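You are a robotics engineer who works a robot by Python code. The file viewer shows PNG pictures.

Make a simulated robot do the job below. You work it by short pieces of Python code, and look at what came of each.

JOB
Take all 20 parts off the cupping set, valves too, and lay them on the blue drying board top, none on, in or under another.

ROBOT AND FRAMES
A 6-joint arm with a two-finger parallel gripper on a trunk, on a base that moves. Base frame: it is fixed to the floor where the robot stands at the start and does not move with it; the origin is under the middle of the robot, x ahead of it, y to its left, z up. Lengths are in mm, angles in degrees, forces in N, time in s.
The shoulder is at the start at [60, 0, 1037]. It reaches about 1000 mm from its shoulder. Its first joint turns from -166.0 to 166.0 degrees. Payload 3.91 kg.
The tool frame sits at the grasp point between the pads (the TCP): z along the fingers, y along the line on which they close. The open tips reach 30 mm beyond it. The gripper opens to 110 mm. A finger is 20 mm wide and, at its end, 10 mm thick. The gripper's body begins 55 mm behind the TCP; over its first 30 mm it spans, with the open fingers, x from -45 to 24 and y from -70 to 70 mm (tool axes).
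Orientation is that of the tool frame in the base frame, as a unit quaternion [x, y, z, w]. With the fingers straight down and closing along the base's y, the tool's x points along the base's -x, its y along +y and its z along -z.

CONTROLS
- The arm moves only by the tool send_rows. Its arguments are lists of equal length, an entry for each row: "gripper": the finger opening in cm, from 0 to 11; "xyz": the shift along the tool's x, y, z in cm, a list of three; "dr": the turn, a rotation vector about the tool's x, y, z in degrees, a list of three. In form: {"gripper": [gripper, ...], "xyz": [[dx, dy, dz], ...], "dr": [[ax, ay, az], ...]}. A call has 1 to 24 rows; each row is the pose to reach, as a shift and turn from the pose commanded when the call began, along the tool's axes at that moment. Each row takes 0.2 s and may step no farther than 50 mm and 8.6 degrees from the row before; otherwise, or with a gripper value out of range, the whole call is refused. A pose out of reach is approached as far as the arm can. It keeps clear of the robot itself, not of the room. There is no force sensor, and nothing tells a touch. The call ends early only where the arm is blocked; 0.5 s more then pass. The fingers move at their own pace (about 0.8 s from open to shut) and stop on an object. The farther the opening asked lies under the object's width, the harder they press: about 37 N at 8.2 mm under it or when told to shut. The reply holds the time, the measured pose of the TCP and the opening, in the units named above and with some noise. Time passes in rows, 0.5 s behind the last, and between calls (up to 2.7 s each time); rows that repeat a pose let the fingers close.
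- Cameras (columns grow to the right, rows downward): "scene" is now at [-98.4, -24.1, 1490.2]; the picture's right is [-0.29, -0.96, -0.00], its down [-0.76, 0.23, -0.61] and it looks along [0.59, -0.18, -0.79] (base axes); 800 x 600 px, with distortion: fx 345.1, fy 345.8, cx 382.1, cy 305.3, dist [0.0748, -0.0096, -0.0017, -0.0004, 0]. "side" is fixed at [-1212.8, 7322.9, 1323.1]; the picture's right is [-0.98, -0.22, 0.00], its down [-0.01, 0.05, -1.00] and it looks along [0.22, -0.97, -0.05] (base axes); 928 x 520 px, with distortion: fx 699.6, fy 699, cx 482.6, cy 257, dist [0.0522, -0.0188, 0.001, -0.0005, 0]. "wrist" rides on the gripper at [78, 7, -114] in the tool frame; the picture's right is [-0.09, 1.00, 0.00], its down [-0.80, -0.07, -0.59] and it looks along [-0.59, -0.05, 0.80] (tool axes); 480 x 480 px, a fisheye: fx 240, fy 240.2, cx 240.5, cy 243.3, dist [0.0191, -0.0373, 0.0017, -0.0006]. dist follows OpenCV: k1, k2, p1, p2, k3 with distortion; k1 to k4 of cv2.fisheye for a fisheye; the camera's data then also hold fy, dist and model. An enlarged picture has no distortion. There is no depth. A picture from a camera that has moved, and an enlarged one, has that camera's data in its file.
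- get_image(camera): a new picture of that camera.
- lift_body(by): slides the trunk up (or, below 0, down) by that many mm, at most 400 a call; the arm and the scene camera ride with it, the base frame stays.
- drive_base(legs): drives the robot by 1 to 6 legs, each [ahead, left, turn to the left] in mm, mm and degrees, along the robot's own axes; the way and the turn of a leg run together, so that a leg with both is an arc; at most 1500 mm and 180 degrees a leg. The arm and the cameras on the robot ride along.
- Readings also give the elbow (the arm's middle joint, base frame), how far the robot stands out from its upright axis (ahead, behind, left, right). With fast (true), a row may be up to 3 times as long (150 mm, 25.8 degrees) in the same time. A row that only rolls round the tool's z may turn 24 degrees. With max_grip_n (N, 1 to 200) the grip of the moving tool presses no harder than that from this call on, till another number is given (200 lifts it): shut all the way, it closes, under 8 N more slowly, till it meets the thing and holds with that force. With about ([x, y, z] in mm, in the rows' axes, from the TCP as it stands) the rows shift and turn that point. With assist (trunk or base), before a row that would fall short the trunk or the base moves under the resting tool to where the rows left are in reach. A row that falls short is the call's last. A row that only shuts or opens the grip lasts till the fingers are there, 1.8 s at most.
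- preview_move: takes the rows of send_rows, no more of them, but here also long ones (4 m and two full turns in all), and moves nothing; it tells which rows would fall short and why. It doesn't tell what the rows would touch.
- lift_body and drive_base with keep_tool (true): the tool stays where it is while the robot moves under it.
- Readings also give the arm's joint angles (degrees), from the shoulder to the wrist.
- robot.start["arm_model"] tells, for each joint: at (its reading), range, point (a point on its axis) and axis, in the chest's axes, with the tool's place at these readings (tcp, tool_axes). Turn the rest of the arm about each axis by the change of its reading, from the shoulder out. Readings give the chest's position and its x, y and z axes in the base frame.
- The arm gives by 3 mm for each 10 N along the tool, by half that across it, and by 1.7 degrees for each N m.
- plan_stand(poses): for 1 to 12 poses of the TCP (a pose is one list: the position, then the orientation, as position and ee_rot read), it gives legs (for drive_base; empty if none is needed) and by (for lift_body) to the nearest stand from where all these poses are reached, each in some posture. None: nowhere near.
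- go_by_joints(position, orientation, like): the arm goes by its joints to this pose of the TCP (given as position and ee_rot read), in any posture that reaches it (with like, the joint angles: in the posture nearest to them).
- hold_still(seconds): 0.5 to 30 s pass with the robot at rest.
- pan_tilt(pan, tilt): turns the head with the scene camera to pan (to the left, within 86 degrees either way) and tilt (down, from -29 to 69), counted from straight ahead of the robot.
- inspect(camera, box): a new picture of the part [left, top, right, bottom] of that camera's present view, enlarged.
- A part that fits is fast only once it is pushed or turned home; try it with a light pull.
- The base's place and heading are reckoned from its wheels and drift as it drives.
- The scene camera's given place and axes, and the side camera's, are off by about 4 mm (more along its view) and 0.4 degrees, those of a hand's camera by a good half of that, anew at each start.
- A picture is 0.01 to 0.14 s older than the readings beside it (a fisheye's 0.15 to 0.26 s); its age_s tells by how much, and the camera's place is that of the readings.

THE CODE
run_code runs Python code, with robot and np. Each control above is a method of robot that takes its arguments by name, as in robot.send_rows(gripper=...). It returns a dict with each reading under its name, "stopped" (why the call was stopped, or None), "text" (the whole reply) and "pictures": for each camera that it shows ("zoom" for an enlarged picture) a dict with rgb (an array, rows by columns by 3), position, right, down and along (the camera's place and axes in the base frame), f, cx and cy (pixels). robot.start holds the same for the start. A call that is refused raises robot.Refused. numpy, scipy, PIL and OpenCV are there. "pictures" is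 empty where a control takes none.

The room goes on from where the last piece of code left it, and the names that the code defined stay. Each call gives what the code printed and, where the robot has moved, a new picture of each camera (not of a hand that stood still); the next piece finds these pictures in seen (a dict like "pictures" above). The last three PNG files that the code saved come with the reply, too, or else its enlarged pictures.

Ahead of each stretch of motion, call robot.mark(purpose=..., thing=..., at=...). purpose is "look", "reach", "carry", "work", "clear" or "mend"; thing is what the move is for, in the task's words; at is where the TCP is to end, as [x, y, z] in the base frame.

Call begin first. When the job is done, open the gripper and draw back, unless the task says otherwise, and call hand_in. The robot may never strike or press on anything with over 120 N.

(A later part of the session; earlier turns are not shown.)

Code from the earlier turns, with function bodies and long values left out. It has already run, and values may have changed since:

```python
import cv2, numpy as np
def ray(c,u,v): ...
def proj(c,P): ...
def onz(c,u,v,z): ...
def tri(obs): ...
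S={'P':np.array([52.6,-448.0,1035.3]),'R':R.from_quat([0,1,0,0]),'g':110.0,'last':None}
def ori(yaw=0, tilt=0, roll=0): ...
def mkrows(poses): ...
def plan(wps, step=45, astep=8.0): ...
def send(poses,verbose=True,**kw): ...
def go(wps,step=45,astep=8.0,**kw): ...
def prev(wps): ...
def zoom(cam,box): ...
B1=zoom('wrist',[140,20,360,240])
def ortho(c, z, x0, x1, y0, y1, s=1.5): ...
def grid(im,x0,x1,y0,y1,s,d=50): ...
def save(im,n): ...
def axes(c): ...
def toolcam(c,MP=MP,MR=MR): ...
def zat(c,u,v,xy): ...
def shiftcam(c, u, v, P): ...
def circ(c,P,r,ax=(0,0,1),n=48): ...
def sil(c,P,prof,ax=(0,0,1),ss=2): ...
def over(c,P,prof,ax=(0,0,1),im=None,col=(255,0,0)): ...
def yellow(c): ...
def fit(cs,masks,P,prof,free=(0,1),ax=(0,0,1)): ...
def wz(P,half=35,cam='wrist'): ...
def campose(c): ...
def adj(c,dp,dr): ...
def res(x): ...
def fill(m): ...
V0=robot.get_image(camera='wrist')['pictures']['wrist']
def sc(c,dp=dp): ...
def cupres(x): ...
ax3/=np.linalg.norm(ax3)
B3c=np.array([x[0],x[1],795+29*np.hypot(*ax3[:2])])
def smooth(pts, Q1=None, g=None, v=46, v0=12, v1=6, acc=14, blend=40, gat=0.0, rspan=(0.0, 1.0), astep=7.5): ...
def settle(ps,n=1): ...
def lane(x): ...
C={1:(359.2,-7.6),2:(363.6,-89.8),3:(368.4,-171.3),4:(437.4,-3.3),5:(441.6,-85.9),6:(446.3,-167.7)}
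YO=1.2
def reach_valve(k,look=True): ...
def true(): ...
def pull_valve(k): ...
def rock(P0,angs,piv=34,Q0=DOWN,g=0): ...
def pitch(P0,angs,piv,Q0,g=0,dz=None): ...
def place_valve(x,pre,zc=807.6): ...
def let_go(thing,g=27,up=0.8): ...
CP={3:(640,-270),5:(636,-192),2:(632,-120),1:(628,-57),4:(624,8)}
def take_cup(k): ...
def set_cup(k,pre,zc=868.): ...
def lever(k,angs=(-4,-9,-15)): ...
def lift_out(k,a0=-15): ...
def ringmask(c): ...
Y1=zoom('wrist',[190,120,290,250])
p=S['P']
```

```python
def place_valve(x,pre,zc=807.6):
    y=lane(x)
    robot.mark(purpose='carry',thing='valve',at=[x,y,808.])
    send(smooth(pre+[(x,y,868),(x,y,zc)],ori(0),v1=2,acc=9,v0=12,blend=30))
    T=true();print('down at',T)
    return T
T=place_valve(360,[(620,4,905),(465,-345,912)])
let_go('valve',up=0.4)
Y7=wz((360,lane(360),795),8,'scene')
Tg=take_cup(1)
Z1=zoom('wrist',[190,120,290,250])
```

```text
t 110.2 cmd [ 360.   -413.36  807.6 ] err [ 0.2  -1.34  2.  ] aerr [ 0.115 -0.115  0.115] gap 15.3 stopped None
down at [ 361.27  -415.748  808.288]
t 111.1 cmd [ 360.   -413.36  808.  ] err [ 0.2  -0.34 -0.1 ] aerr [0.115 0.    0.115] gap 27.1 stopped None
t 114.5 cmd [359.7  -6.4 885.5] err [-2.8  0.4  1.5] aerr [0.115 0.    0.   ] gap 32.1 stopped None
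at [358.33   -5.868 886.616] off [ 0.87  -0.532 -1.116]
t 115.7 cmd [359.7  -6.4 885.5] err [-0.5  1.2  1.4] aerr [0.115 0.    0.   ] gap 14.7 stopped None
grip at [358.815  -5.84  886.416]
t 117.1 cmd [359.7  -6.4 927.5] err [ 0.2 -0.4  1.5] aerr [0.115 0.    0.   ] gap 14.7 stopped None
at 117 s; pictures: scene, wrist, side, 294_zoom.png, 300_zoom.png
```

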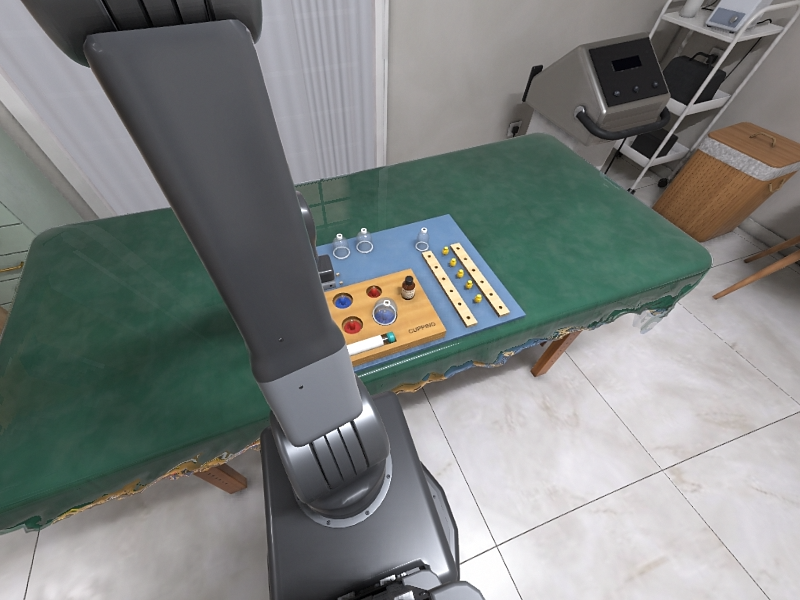

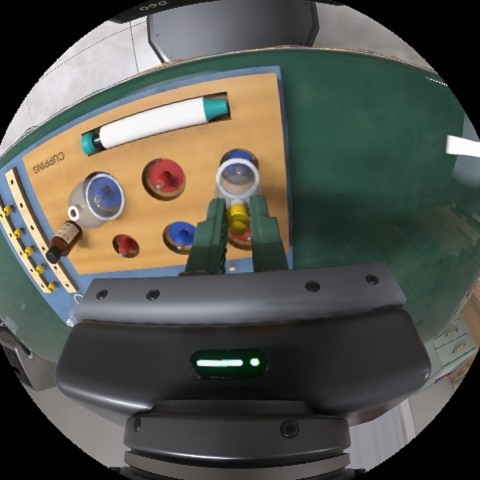

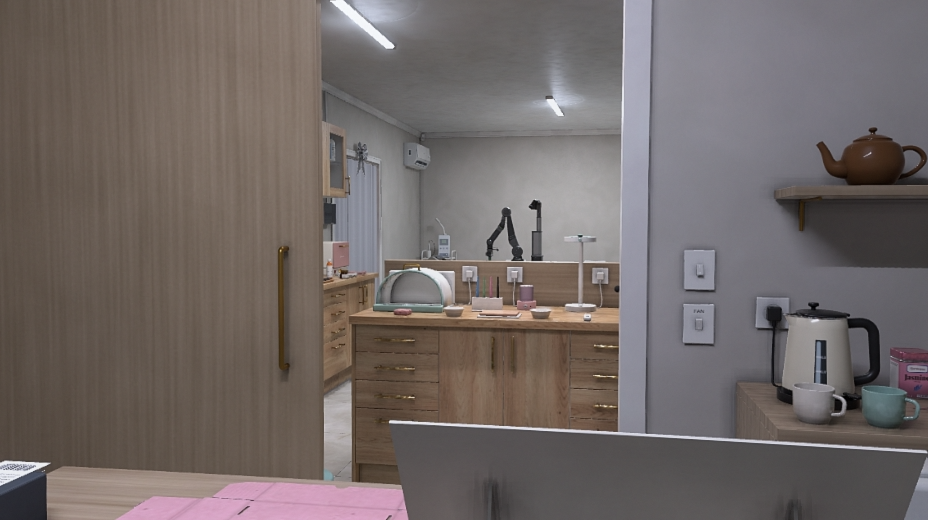

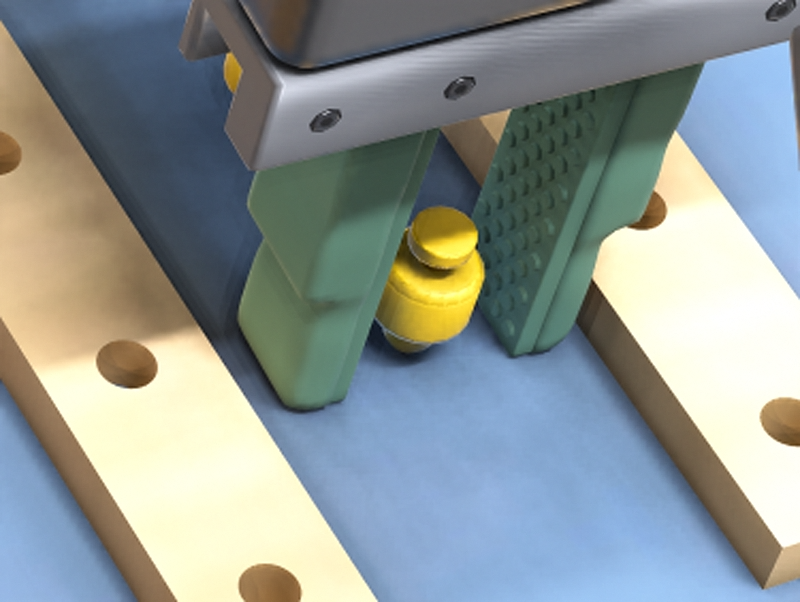

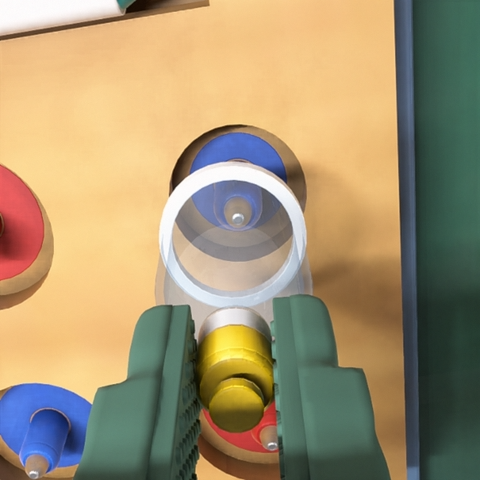

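```python
CP[1]=(628,-59)
p=S['P']
set_cup(1,[(p[0]+5,p[1]-1,940),(555,-57,938)],zc=868.5)
Z2=zoom('wrist',[190,120,290,250])
lever(1)
Z3=zoom('wrist',[190,120,290,250])
```

```text
t 119.6 cmd [628.  -59.  868.5] err [ 2.3 -1.7  1.4] aerr [0. 0. 0.] gap 14.7 stopped None
down [630.984 -59.945 868.988]
t 120.7 cmd [628.  -59.  860.5] err [2.1 0.1 5.3] aerr [-0.229 -0.115  0.115] gap 15.7 stopped None
pressed [629.843 -61.462 864.698]
t 122.1 cmd [623.729 -59.    859.938] err [0.971 0.3   5.762] aerr [0.114 0.053 0.015] gap 14.6 stopped None
levered [624.673 -61.079 863.802]
at 122 s; pictures: scene, wrist, side, 304_zoom.png, 309_zoom.png
```

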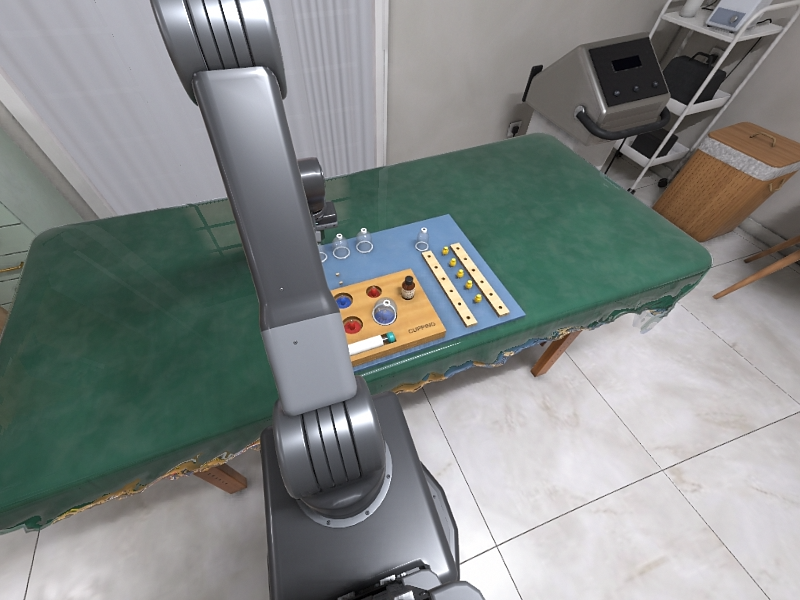

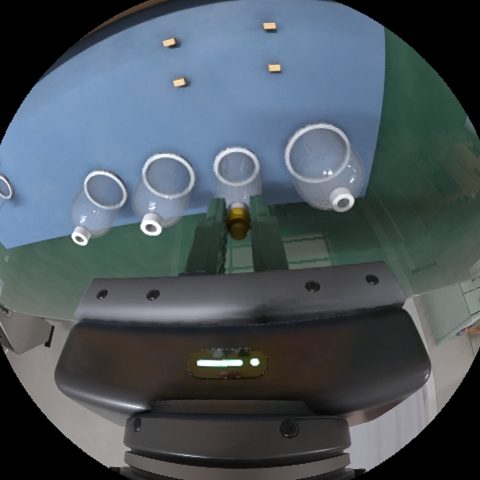

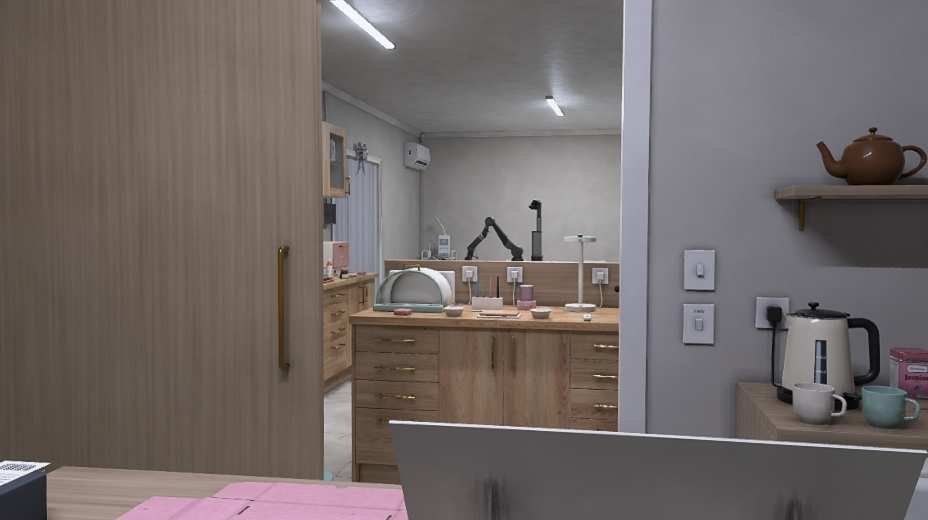

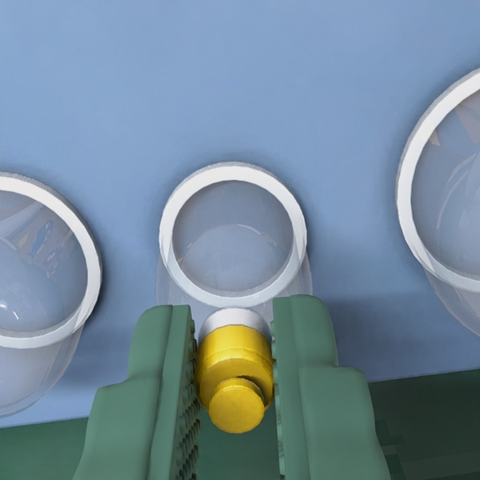

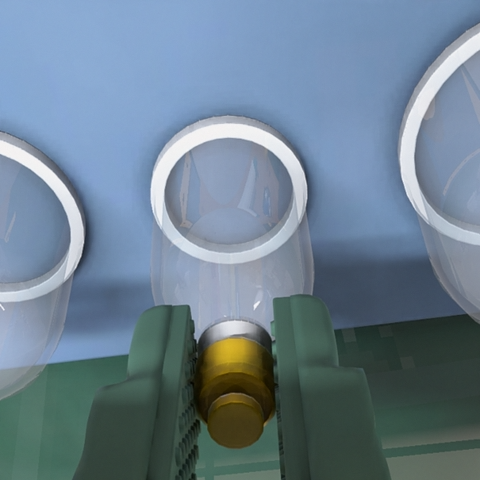

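```python
lift_out(1)
Z5=zoom('wrist',[190,120,290,250])
```

```text
t 123.7 cmd [628.  -59.  880.5] err [-2.4 -0.3  0.6] aerr [-0.115  0.115  0.   ] gap 15.2 stopped None
out [626.887 -58.903 880.137]
at 124 s; pictures: scene, wrist, side, 313_zoom.png
```

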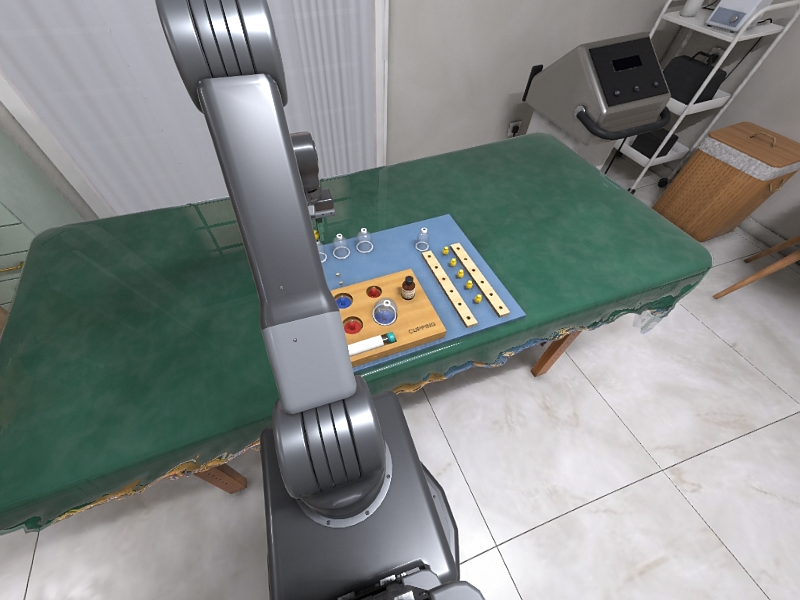

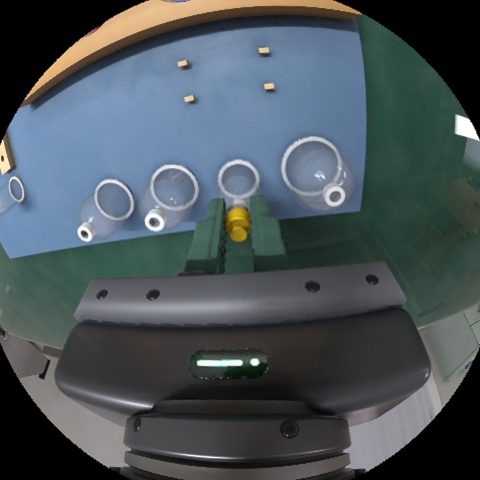

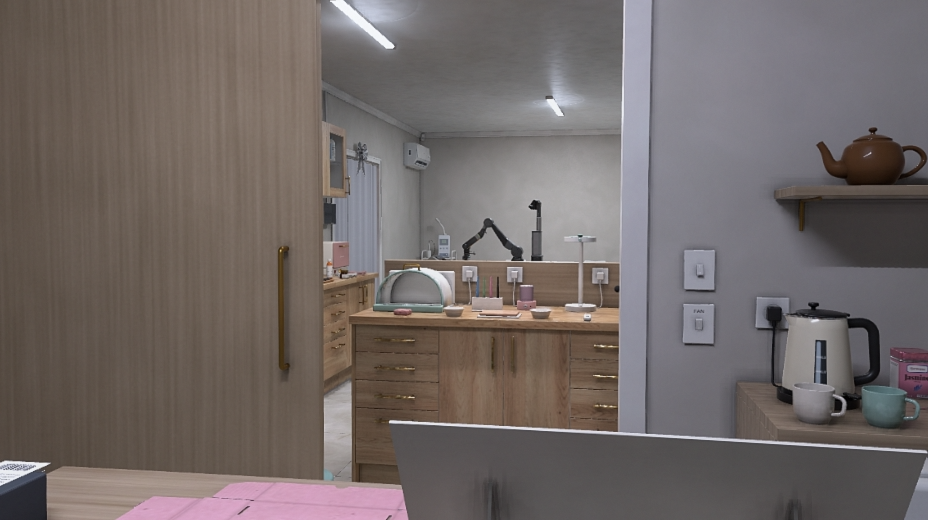

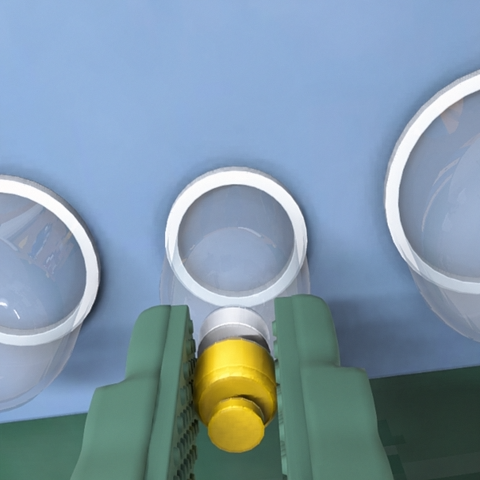

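```python
x,y=588,-415
robot.mark(purpose='carry',thing='valve',at=[x,y,808.])
send(smooth([(625,-62,902),(590,-400,905),(x,y,868),(x,y,807.8)],ori(0),v1=2,acc=9,v0=12,blend=30));print(true())
let_go('valve',up=0.4)
Z7=wz((x,y,795),8,'scene')
Z8=wz((408,-245,840),18,'scene')
print('bottle top',tri([(B1,15,329),(V0,163,240)]))
```

```text
t 126.9 cmd [ 588.  -415.   807.8] err [-0.3 -1.2  0.3] aerr [-0.115  0.     0.   ] gap 15.2 stopped None
[ 587.457 -417.954  809.056]
t 127.8 cmd [ 588.  -415.   808.2] err [-0.8 -0.9 -0.1] aerr [0. 0. 0.] gap 27.3 stopped None
bottle top (array([ 411.885, -251.039,  855.027]), [0.52, 0.52])
at 128 s; pictures: scene, wrist, side, 319_zoom.png, 321_zoom.png
```

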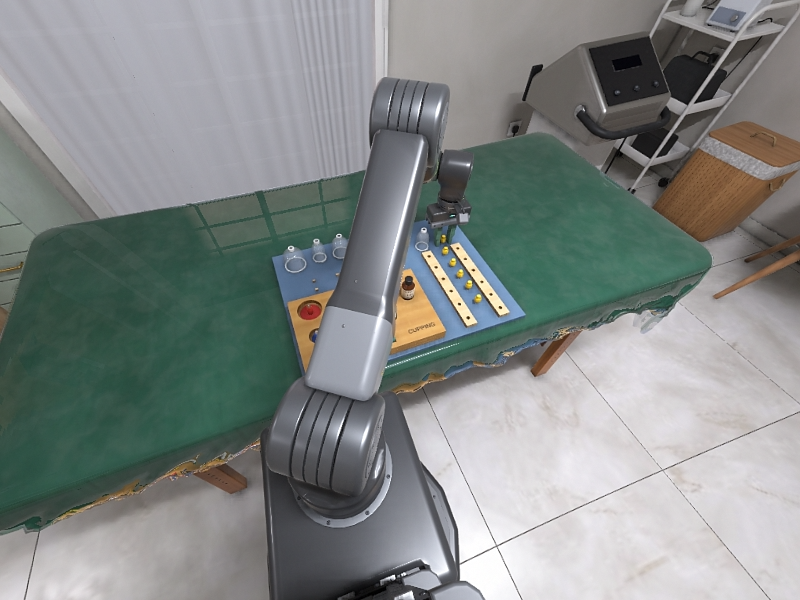

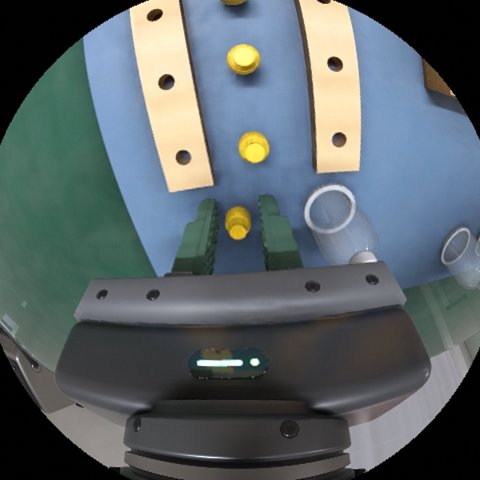

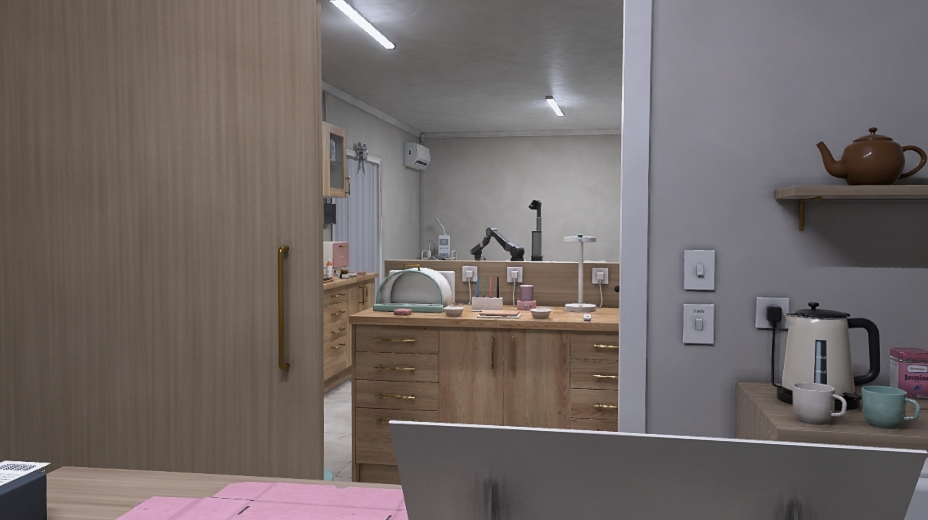

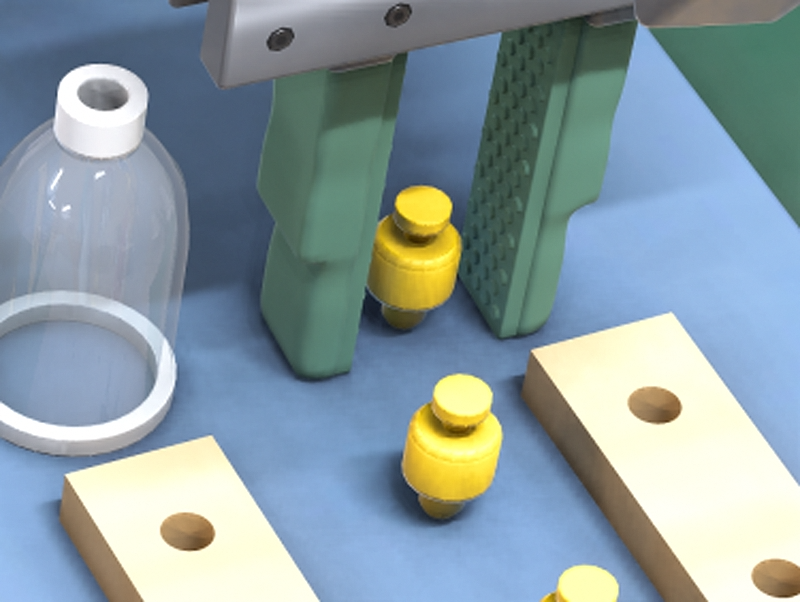

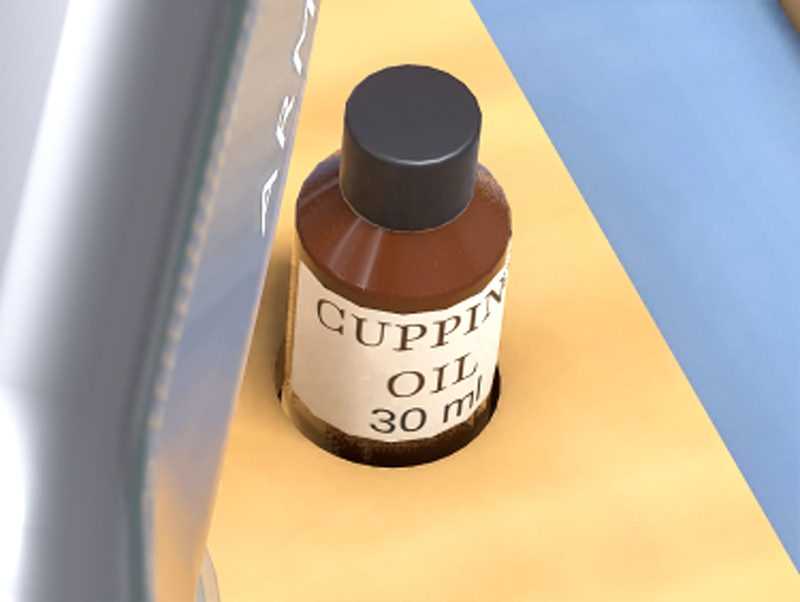

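```python
z8=sc(Z8);Pb=onz(z8,388.5,381,807);print('recess',Pb,'top',zat(z8,413,113,Pb[:2]))
print(tri([(z8,413,113),(B1,15,329)]))
k=np.dot(np.r_[Pb[:2],850]-z8['position'],z8['along'])/z8['f'];print('cap d',139*k,'body d',214*k)
o,d=ray(z8,400,250);h=d[:2]/np.linalg.norm(d[:2])
print('cap bottom',zat(z8,407,232,Pb[:2]-h*10),'shoulder',zat(z8,400,293,Pb[:2]-h*16))
BOT=[(16,795),(16,843),(10,853),(10,869)]
im1=over(B1,(*Pb[:2],0),BOT);im2=over(V0,(*Pb[:2],0),BOT)
save(np.hstack([cv2.resize(im1[270:390,0:120],(480,480)),cv2.resize(im2[180:270,130:220],(480,480))]),'o.png')
```

```text
recess [ 412.023 -245.18   807.   ] top [ 412.003 -245.227  868.643]
(array([ 411.055, -244.156,  868.962]), [0.96, 0.96])
cap d 20.62412148515127 body d 31.75224458865016
cap bottom [ 402.552 -241.884  853.739] shoulder [ 397.134 -239.299  846.906]
at 128 s; pictures: o.png
```

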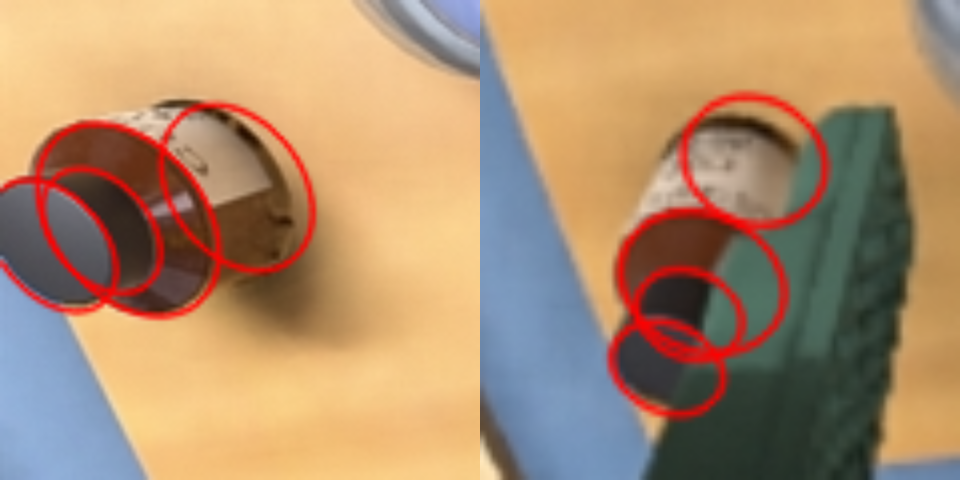

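```python
bx,by=411.5,-244.8;p=S['P'];G=np.array([bx+.5,by+YO,850.])
robot.mark(purpose='reach',thing='oil bottle',at=[bx,by,850.])
send(smooth([(p[0],p[1],890),(560,-385,915),(G[0],G[1],925),G],ori(0),g=50,gat=.25,blend=30,v1=4,acc=12))
T=true();d=np.array([bx,by+YO,850])-T;print(T,d)
d=np.where(np.abs(d)>np.array([2.5,1.2,3.0]),0.7*d,0);G=S['P']+d
go([(G,None,None),(None,None,0)] if d.any() else [(None,None,0)],max_grip_n=15);Tg=true();print(Tg)
robot.mark(purpose='carry',thing='oil bottle',at=[650.,-430.,833.])
send([(G+[0,0,h],S['R'],0) for h in (4,13,28,48)])
BB=wz((bx,by,865),20,'scene');print(true())
```

```text
t 130.7 cmd [ 412.  -243.6  850. ] err [0.9 0.9 2. ] aerr [0. 0. 0.] gap 50.1 stopped None
[ 412.728 -243.169  851.182] [-1.228 -0.431 -1.182]
t 132.3 cmd [ 412.  -243.6  850. ] err [1.7 1.1 3.1] aerr [ 0.115 -0.229  0.115] gap 31.2 stopped None
[ 413.012 -242.841  852.079]
t 133.7 cmd [ 412.  -243.6  898. ] err [-1.2 -0.2  3.7] aerr [ 0.115 -0.229  0.115] gap 31.1 stopped None
[ 411.125 -244.929  899.259]
at 134 s; pictures: scene, wrist, side, 329_zoom.png
```

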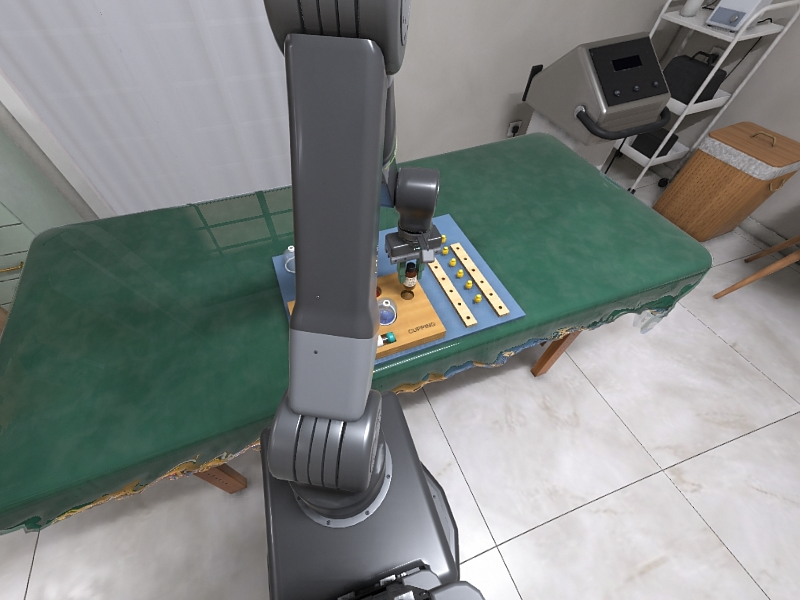

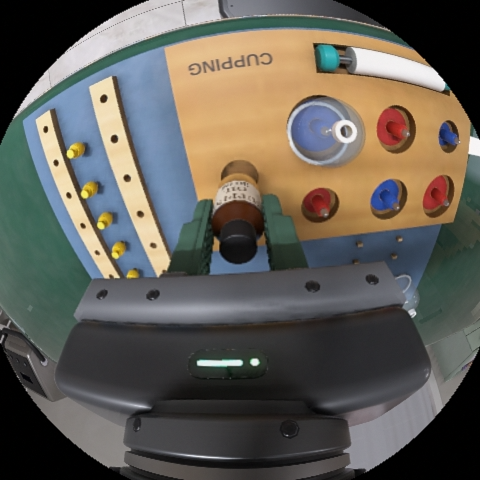

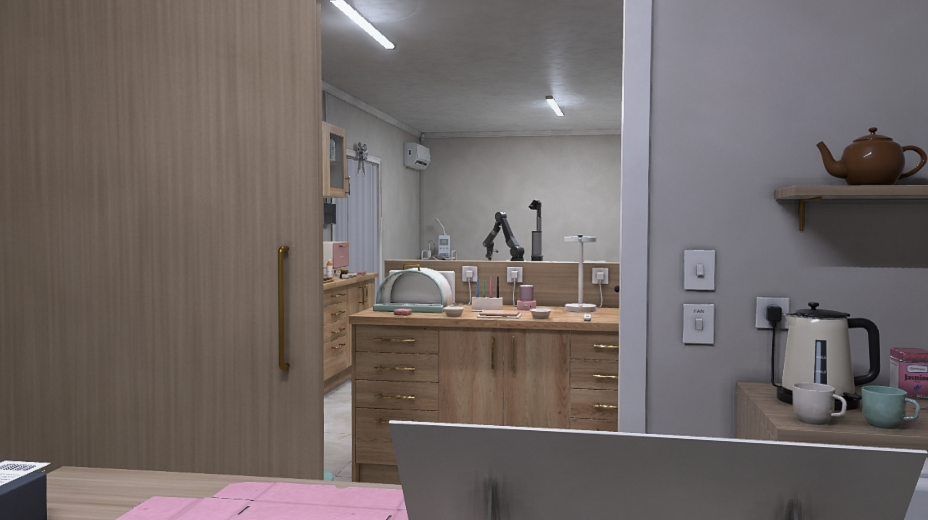

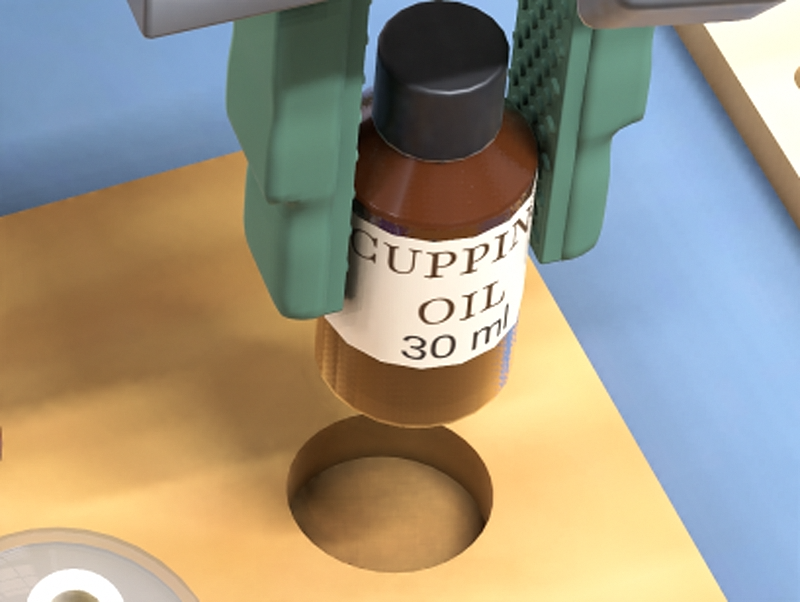

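```python
bb=sc(BB);o,d=ray(bb,410,400);h=d[:2]/np.linalg.norm(d[:2]);print('bottom',zat(bb,412,428,np.array([410.5,-246])-h*15.5))
x,y=650,-432;p=S['P']
send(smooth([(p[0]+8,p[1]-6,928),(620,-410,928),(x,y,890),(x,y,834)],v1=2.5,acc=9,v0=16,blend=30));T=true();print(T)
BC=wz((x,y,810),14,'scene')
```

```text
bottom [ 395.848 -240.816  844.088]
t 136.4 cmd [ 650. -432.  834.] err [ 0.3 -0.6  1.7] aerr [ 0.115 -0.229  0.115] gap 31.1 stopped None
[ 650.542 -431.974  835.934]
at 136 s; pictures: scene, wrist, side, 335_zoom.png
```

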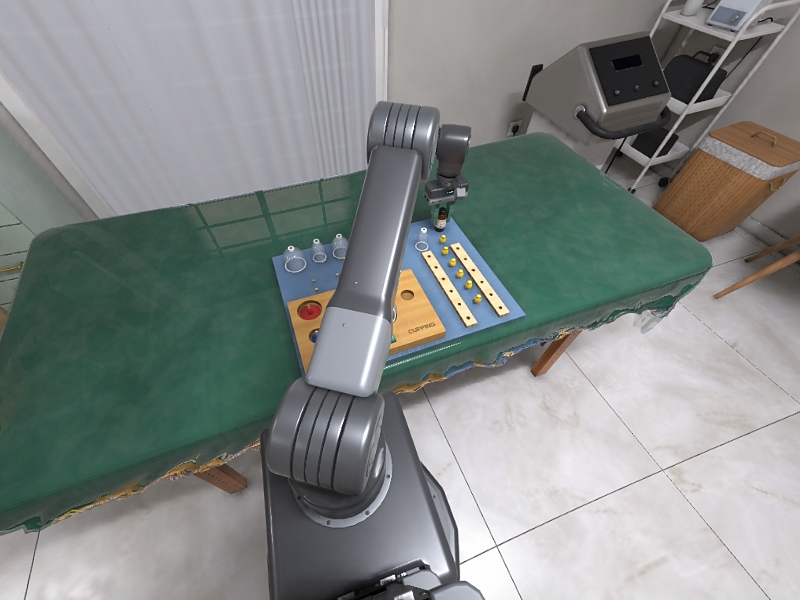

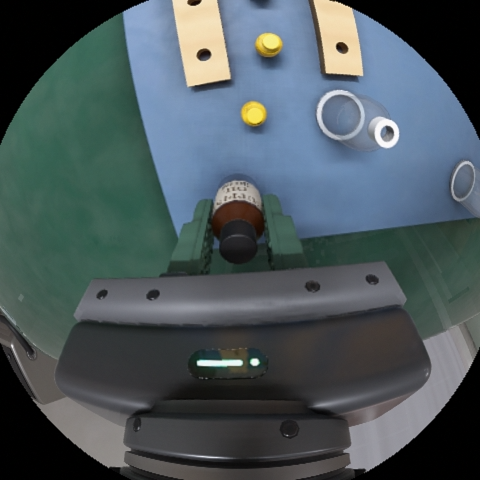

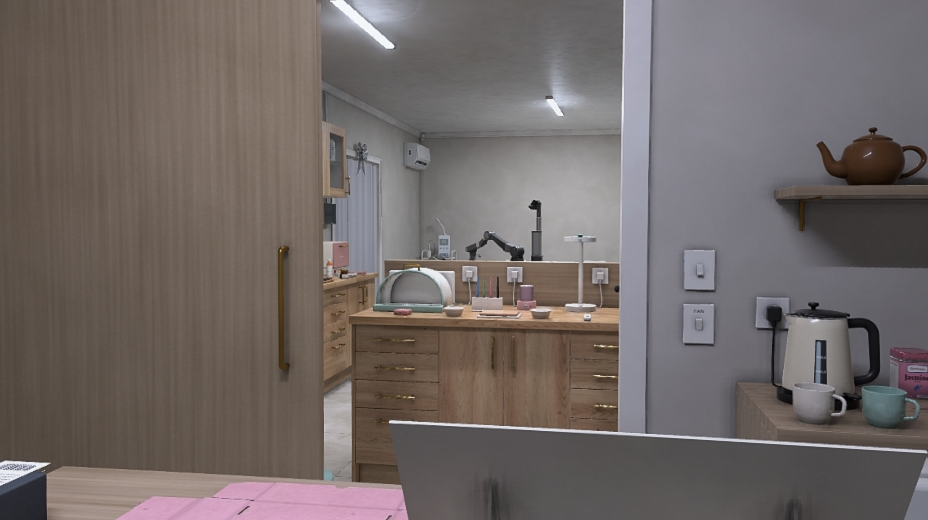

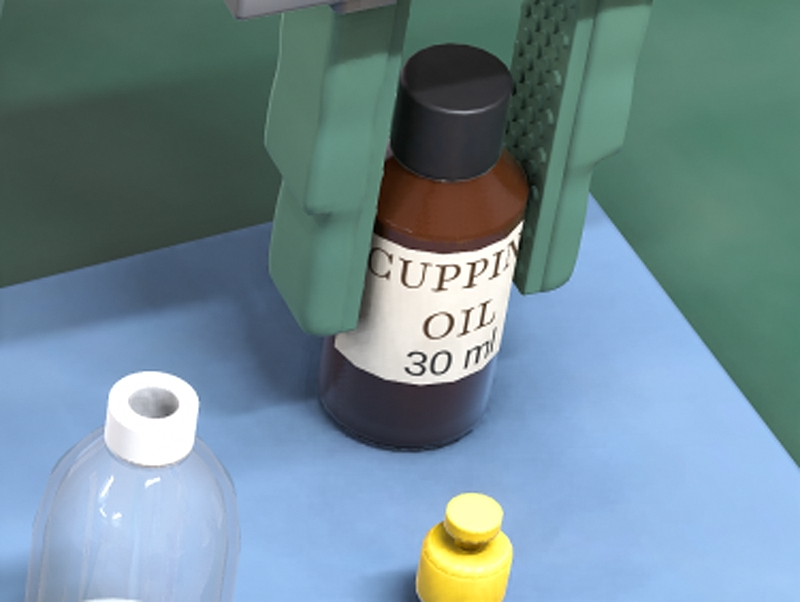

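```python
let_go('oil bottle',g=52,up=0.5)
p=S['P'];Q=ori(0,-13);G3c=B3c+45*ax3+[0.5,YO,0];pre=G3c+62*ax3
robot.mark(purpose='reach',thing='near right cup',at=list(map(float,G3c)))
send(settle(smooth([(p[0],p[1],912),(560,-350,925),pre+22*ax3,pre],Q,g=78,gat=.25,rspan=(.2,.9),blend=35,v1=6,acc=12),2))
c=zoom('wrist',[190,120,290,250])
save(over(c,B3c,[(29,0),(29,3.5),(7.6,58),(7.6,66.5),(4.4,66.5)],ax3),'o.png')
```

```text
t 137.9 cmd [ 650.  -432.   834.5] err [ 0.4 -1.9  1. ] aerr [ 0.115 -0.115  0.115] gap 52.2 stopped None
t 141.6 cmd [ 350.081 -171.422  905.799] err [-0.581  1.322 -0.499] aerr [ 0.127  0.256 -0.101] gap 77.9 stopped None
at 142 s; pictures: scene, wrist, side, o.png
```

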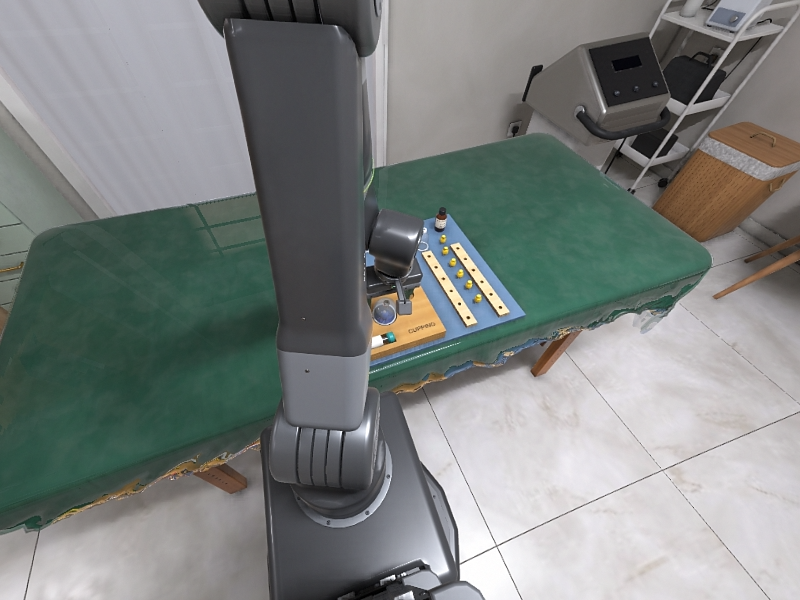

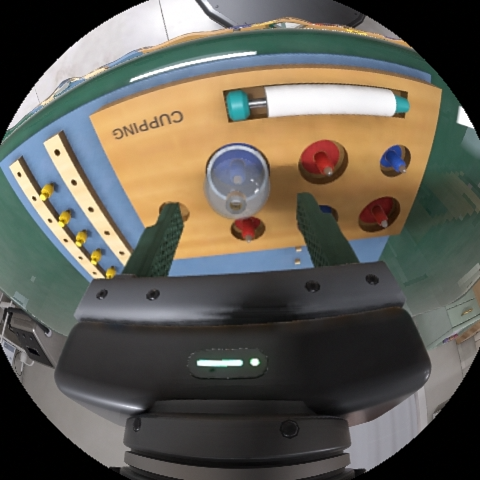

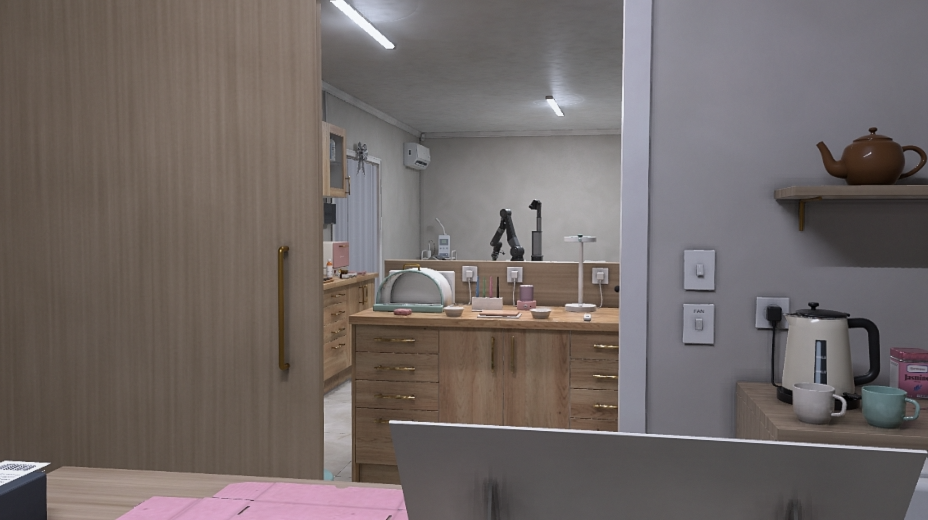

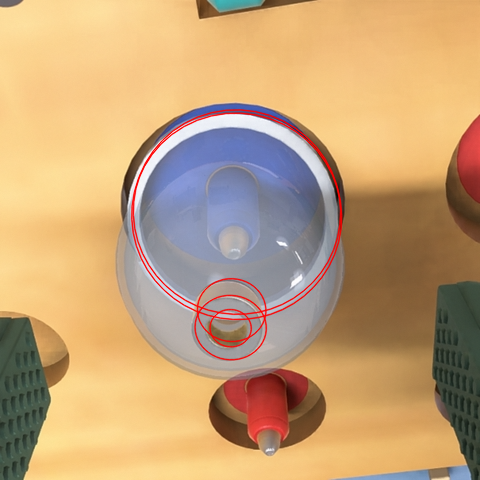

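```python
PM0=robot.get_image(camera='wrist')['pictures']['wrist'];PM1=zoom('wrist',[210,60,420,160])
send(smooth([G3c],v0=12,v1=4,acc=8)+[(G3c,Q,0)],max_grip_n=12);Tg=true();print(Tg,(Tg-B3c)@ax3)
robot.mark(purpose='carry',thing='near right cup',at=[640.,-285.,823.])
send([(G3c+h*ax3,Q,0) for h in (4,13,27,44)])
c=zoom('wrist',[170,110,310,270])
```

```text
t 145.0 cmd [ 364.272 -170.571  845.451] err [-0.372 -1.229  1.249] aerr [ 0.354  0.256 -0.075] gap 56.8 stopped None
[ 364.747 -171.96   845.019] 44.35976260413555
t 146.3 cmd [ 354.201 -171.175  888.278] err [-1.501  1.275  0.122] aerr [-0.228 -0.098 -0.026] gap 57.0 stopped None
at 146 s; pictures: scene, wrist, side, 342_zoom.png, 346_zoom.png
```

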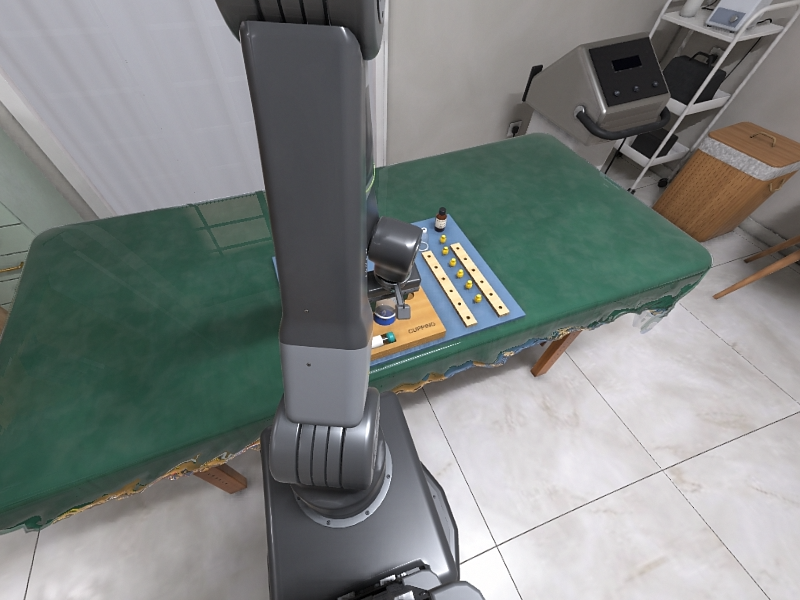

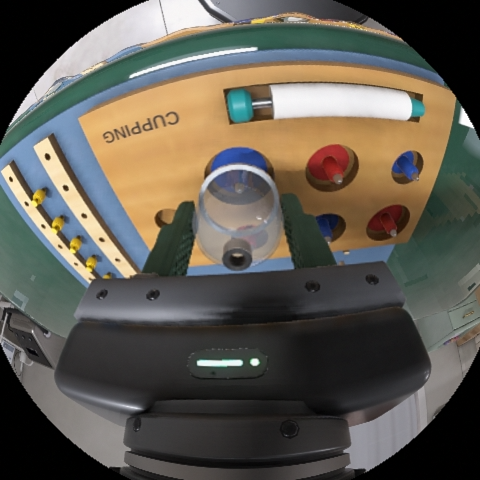

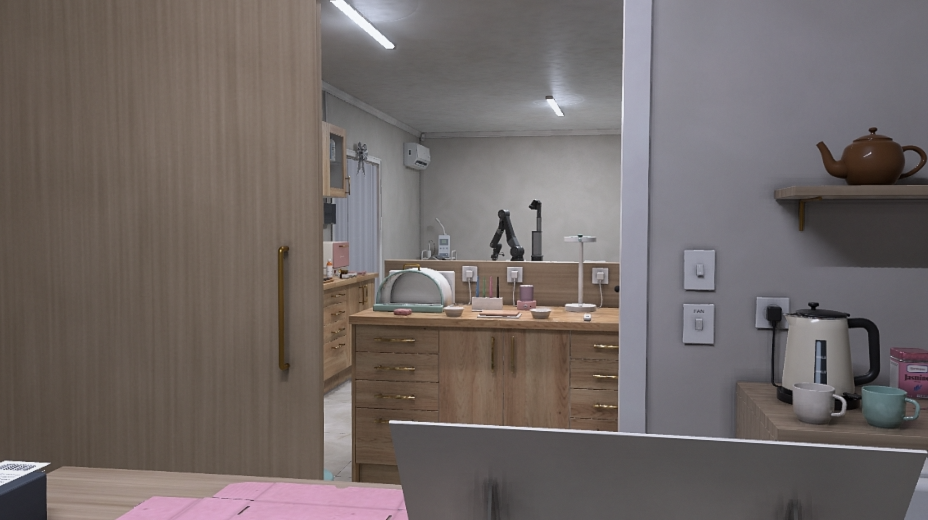

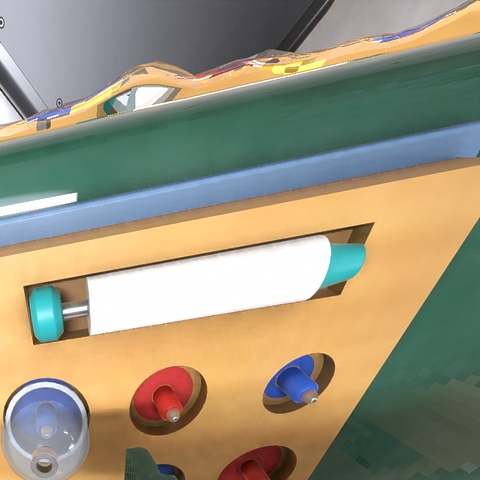

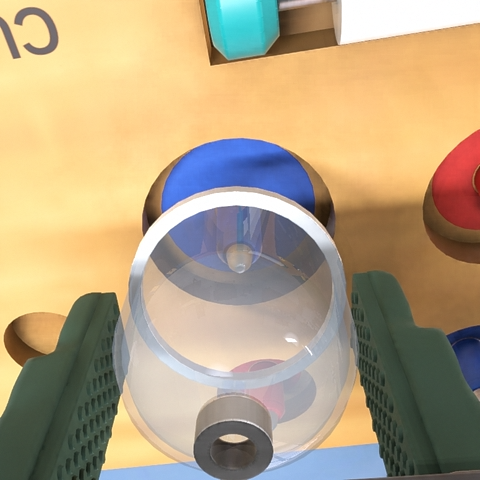

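```python
x,y=641,-284;p=S['P']
send(smooth([(p[0]+6,p[1]-4,902),(560,-270,900),(x,y,880),(x,y,821.5)],ori(0),rspan=(0.03,.6),v1=2.5,acc=9,v0=14,blend=30));T=true();print(T)
BC=wz((x,y,805),16,'scene')
```

```text
t 149.0 cmd [ 641.  -284.   821.5] err [-0.2  0.8  1.4] aerr [ 0.115 -0.344  0.   ] gap 56.4 stopped None
[ 641.053 -284.889  823.351]
at 149 s; pictures: scene, wrist, side, 351_zoom.png
```

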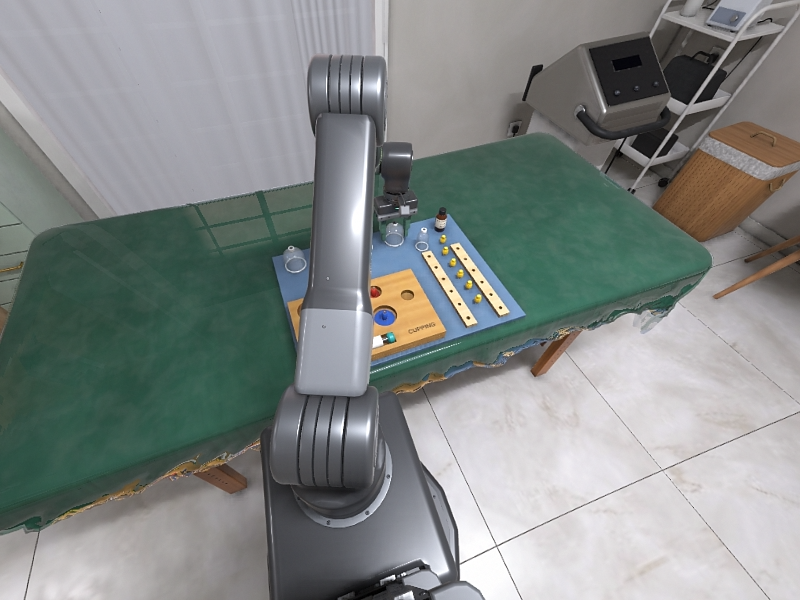

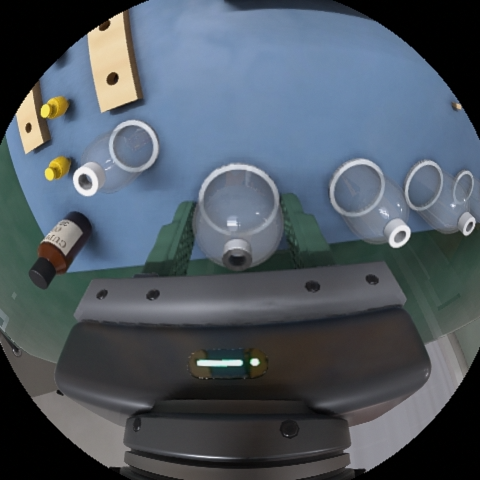

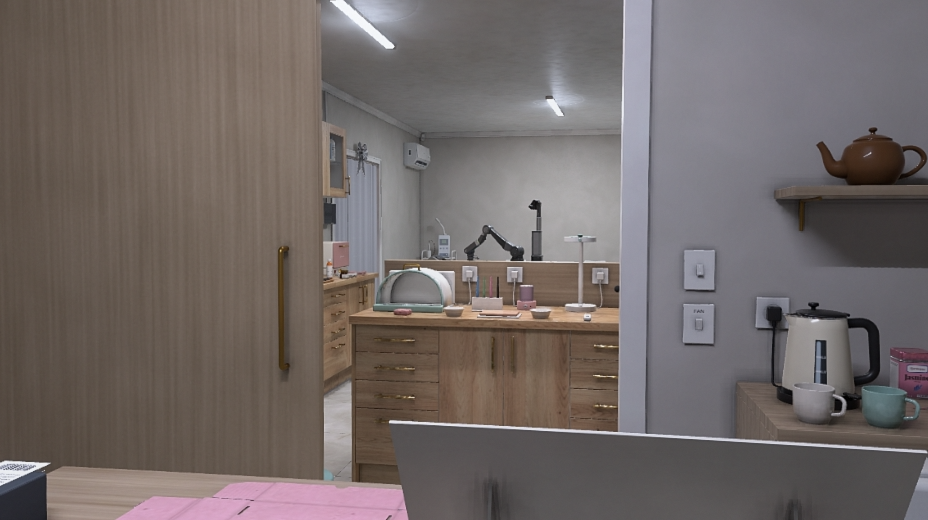

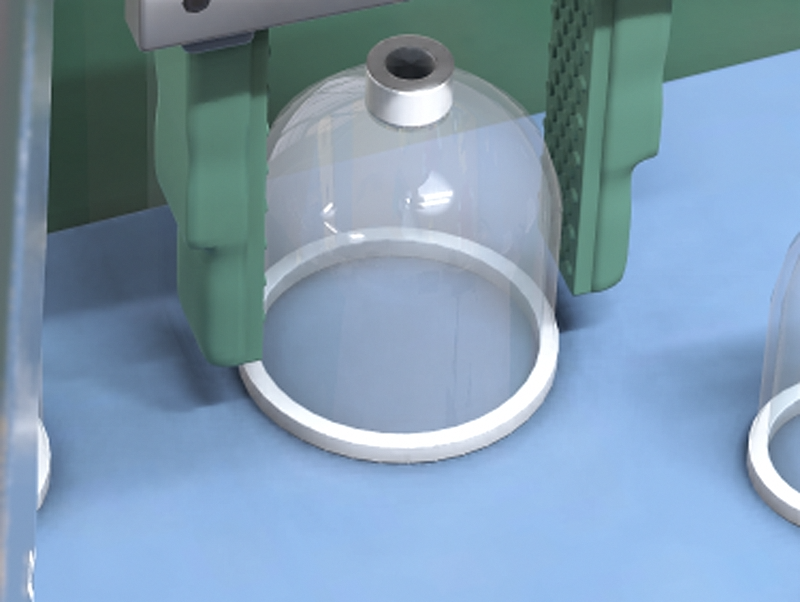

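```python
ZM=839.3
def take_mag(k,pre,gat=.2):
    cx,cy=C[k];G=np.array([cx+.3,cy+YO,ZM-.3]);p=S['P']
    robot.mark(purpose='reach',thing='magnet %d'%k,at=[cx,cy,ZM])
    send(smooth(pre+[(G[0],G[1],885),G],ori(0,0),g=28,gat=gat,blend=30,v1=3,acc=11))
    T=true();d=np.array([cx,cy+YO,ZM])-T;print('at',T,'off',d)
    d=np.where(np.abs(d)>np.array([3.0,1.3,2.0]),0.7*d,0);G=S['P']+d
    go([(G,None,None),(None,None,0)] if d.any() else [(None,None,0)],max_grip_n=20)
    Tg=true();print('grip at',Tg)
    robot.mark(purpose='work',thing='pull magnet %d out of the tray'%k,at=[cx,cy,ZM+36])
    send([(G+[0,0,h],S['R'],0) for h in (3,9,20,36)])
    return Tg
let_go('near right cup',g=72,up=0.5)
p=S['P']
Tg=take_mag(6,[(p[0],p[1],895),(560,-236,897)],gat=.33)
MG=wz((*C[6],825),14,'scene');MW=zoom('wrist',[200,160,280,240])
```

```text
t 150.5 cmd [ 641. -284.  822.] err [0.5 0.  0.5] aerr [ 0.     0.229 -0.115] gap 71.5 stopped None
t 153.2 cmd [ 446.6 -166.5  839. ] err [ 1.4  2.3 -1.1] aerr [ 0.     0.    -0.115] gap 44.6 stopped None
at [ 446.46  -164.967  837.424] off [-0.16  -1.533  1.876]
t 155.7 cmd [ 446.6   -167.573  839.   ] err [ 0.9    0.873 -0.6  ] aerr [ 0.     0.    -0.115] gap 12.7 stopped None
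grip at [ 447.6   -166.609  836.934]
t 156.9 cmd [ 446.6   -167.573  875.   ] err [-0.1   -2.227 -0.4  ] aerr [ 0.    -0.229  0.   ] gap 12.7 stopped None
at 157 s; pictures: scene, wrist, side, 360_zoom.png, 361_zoom.png
```

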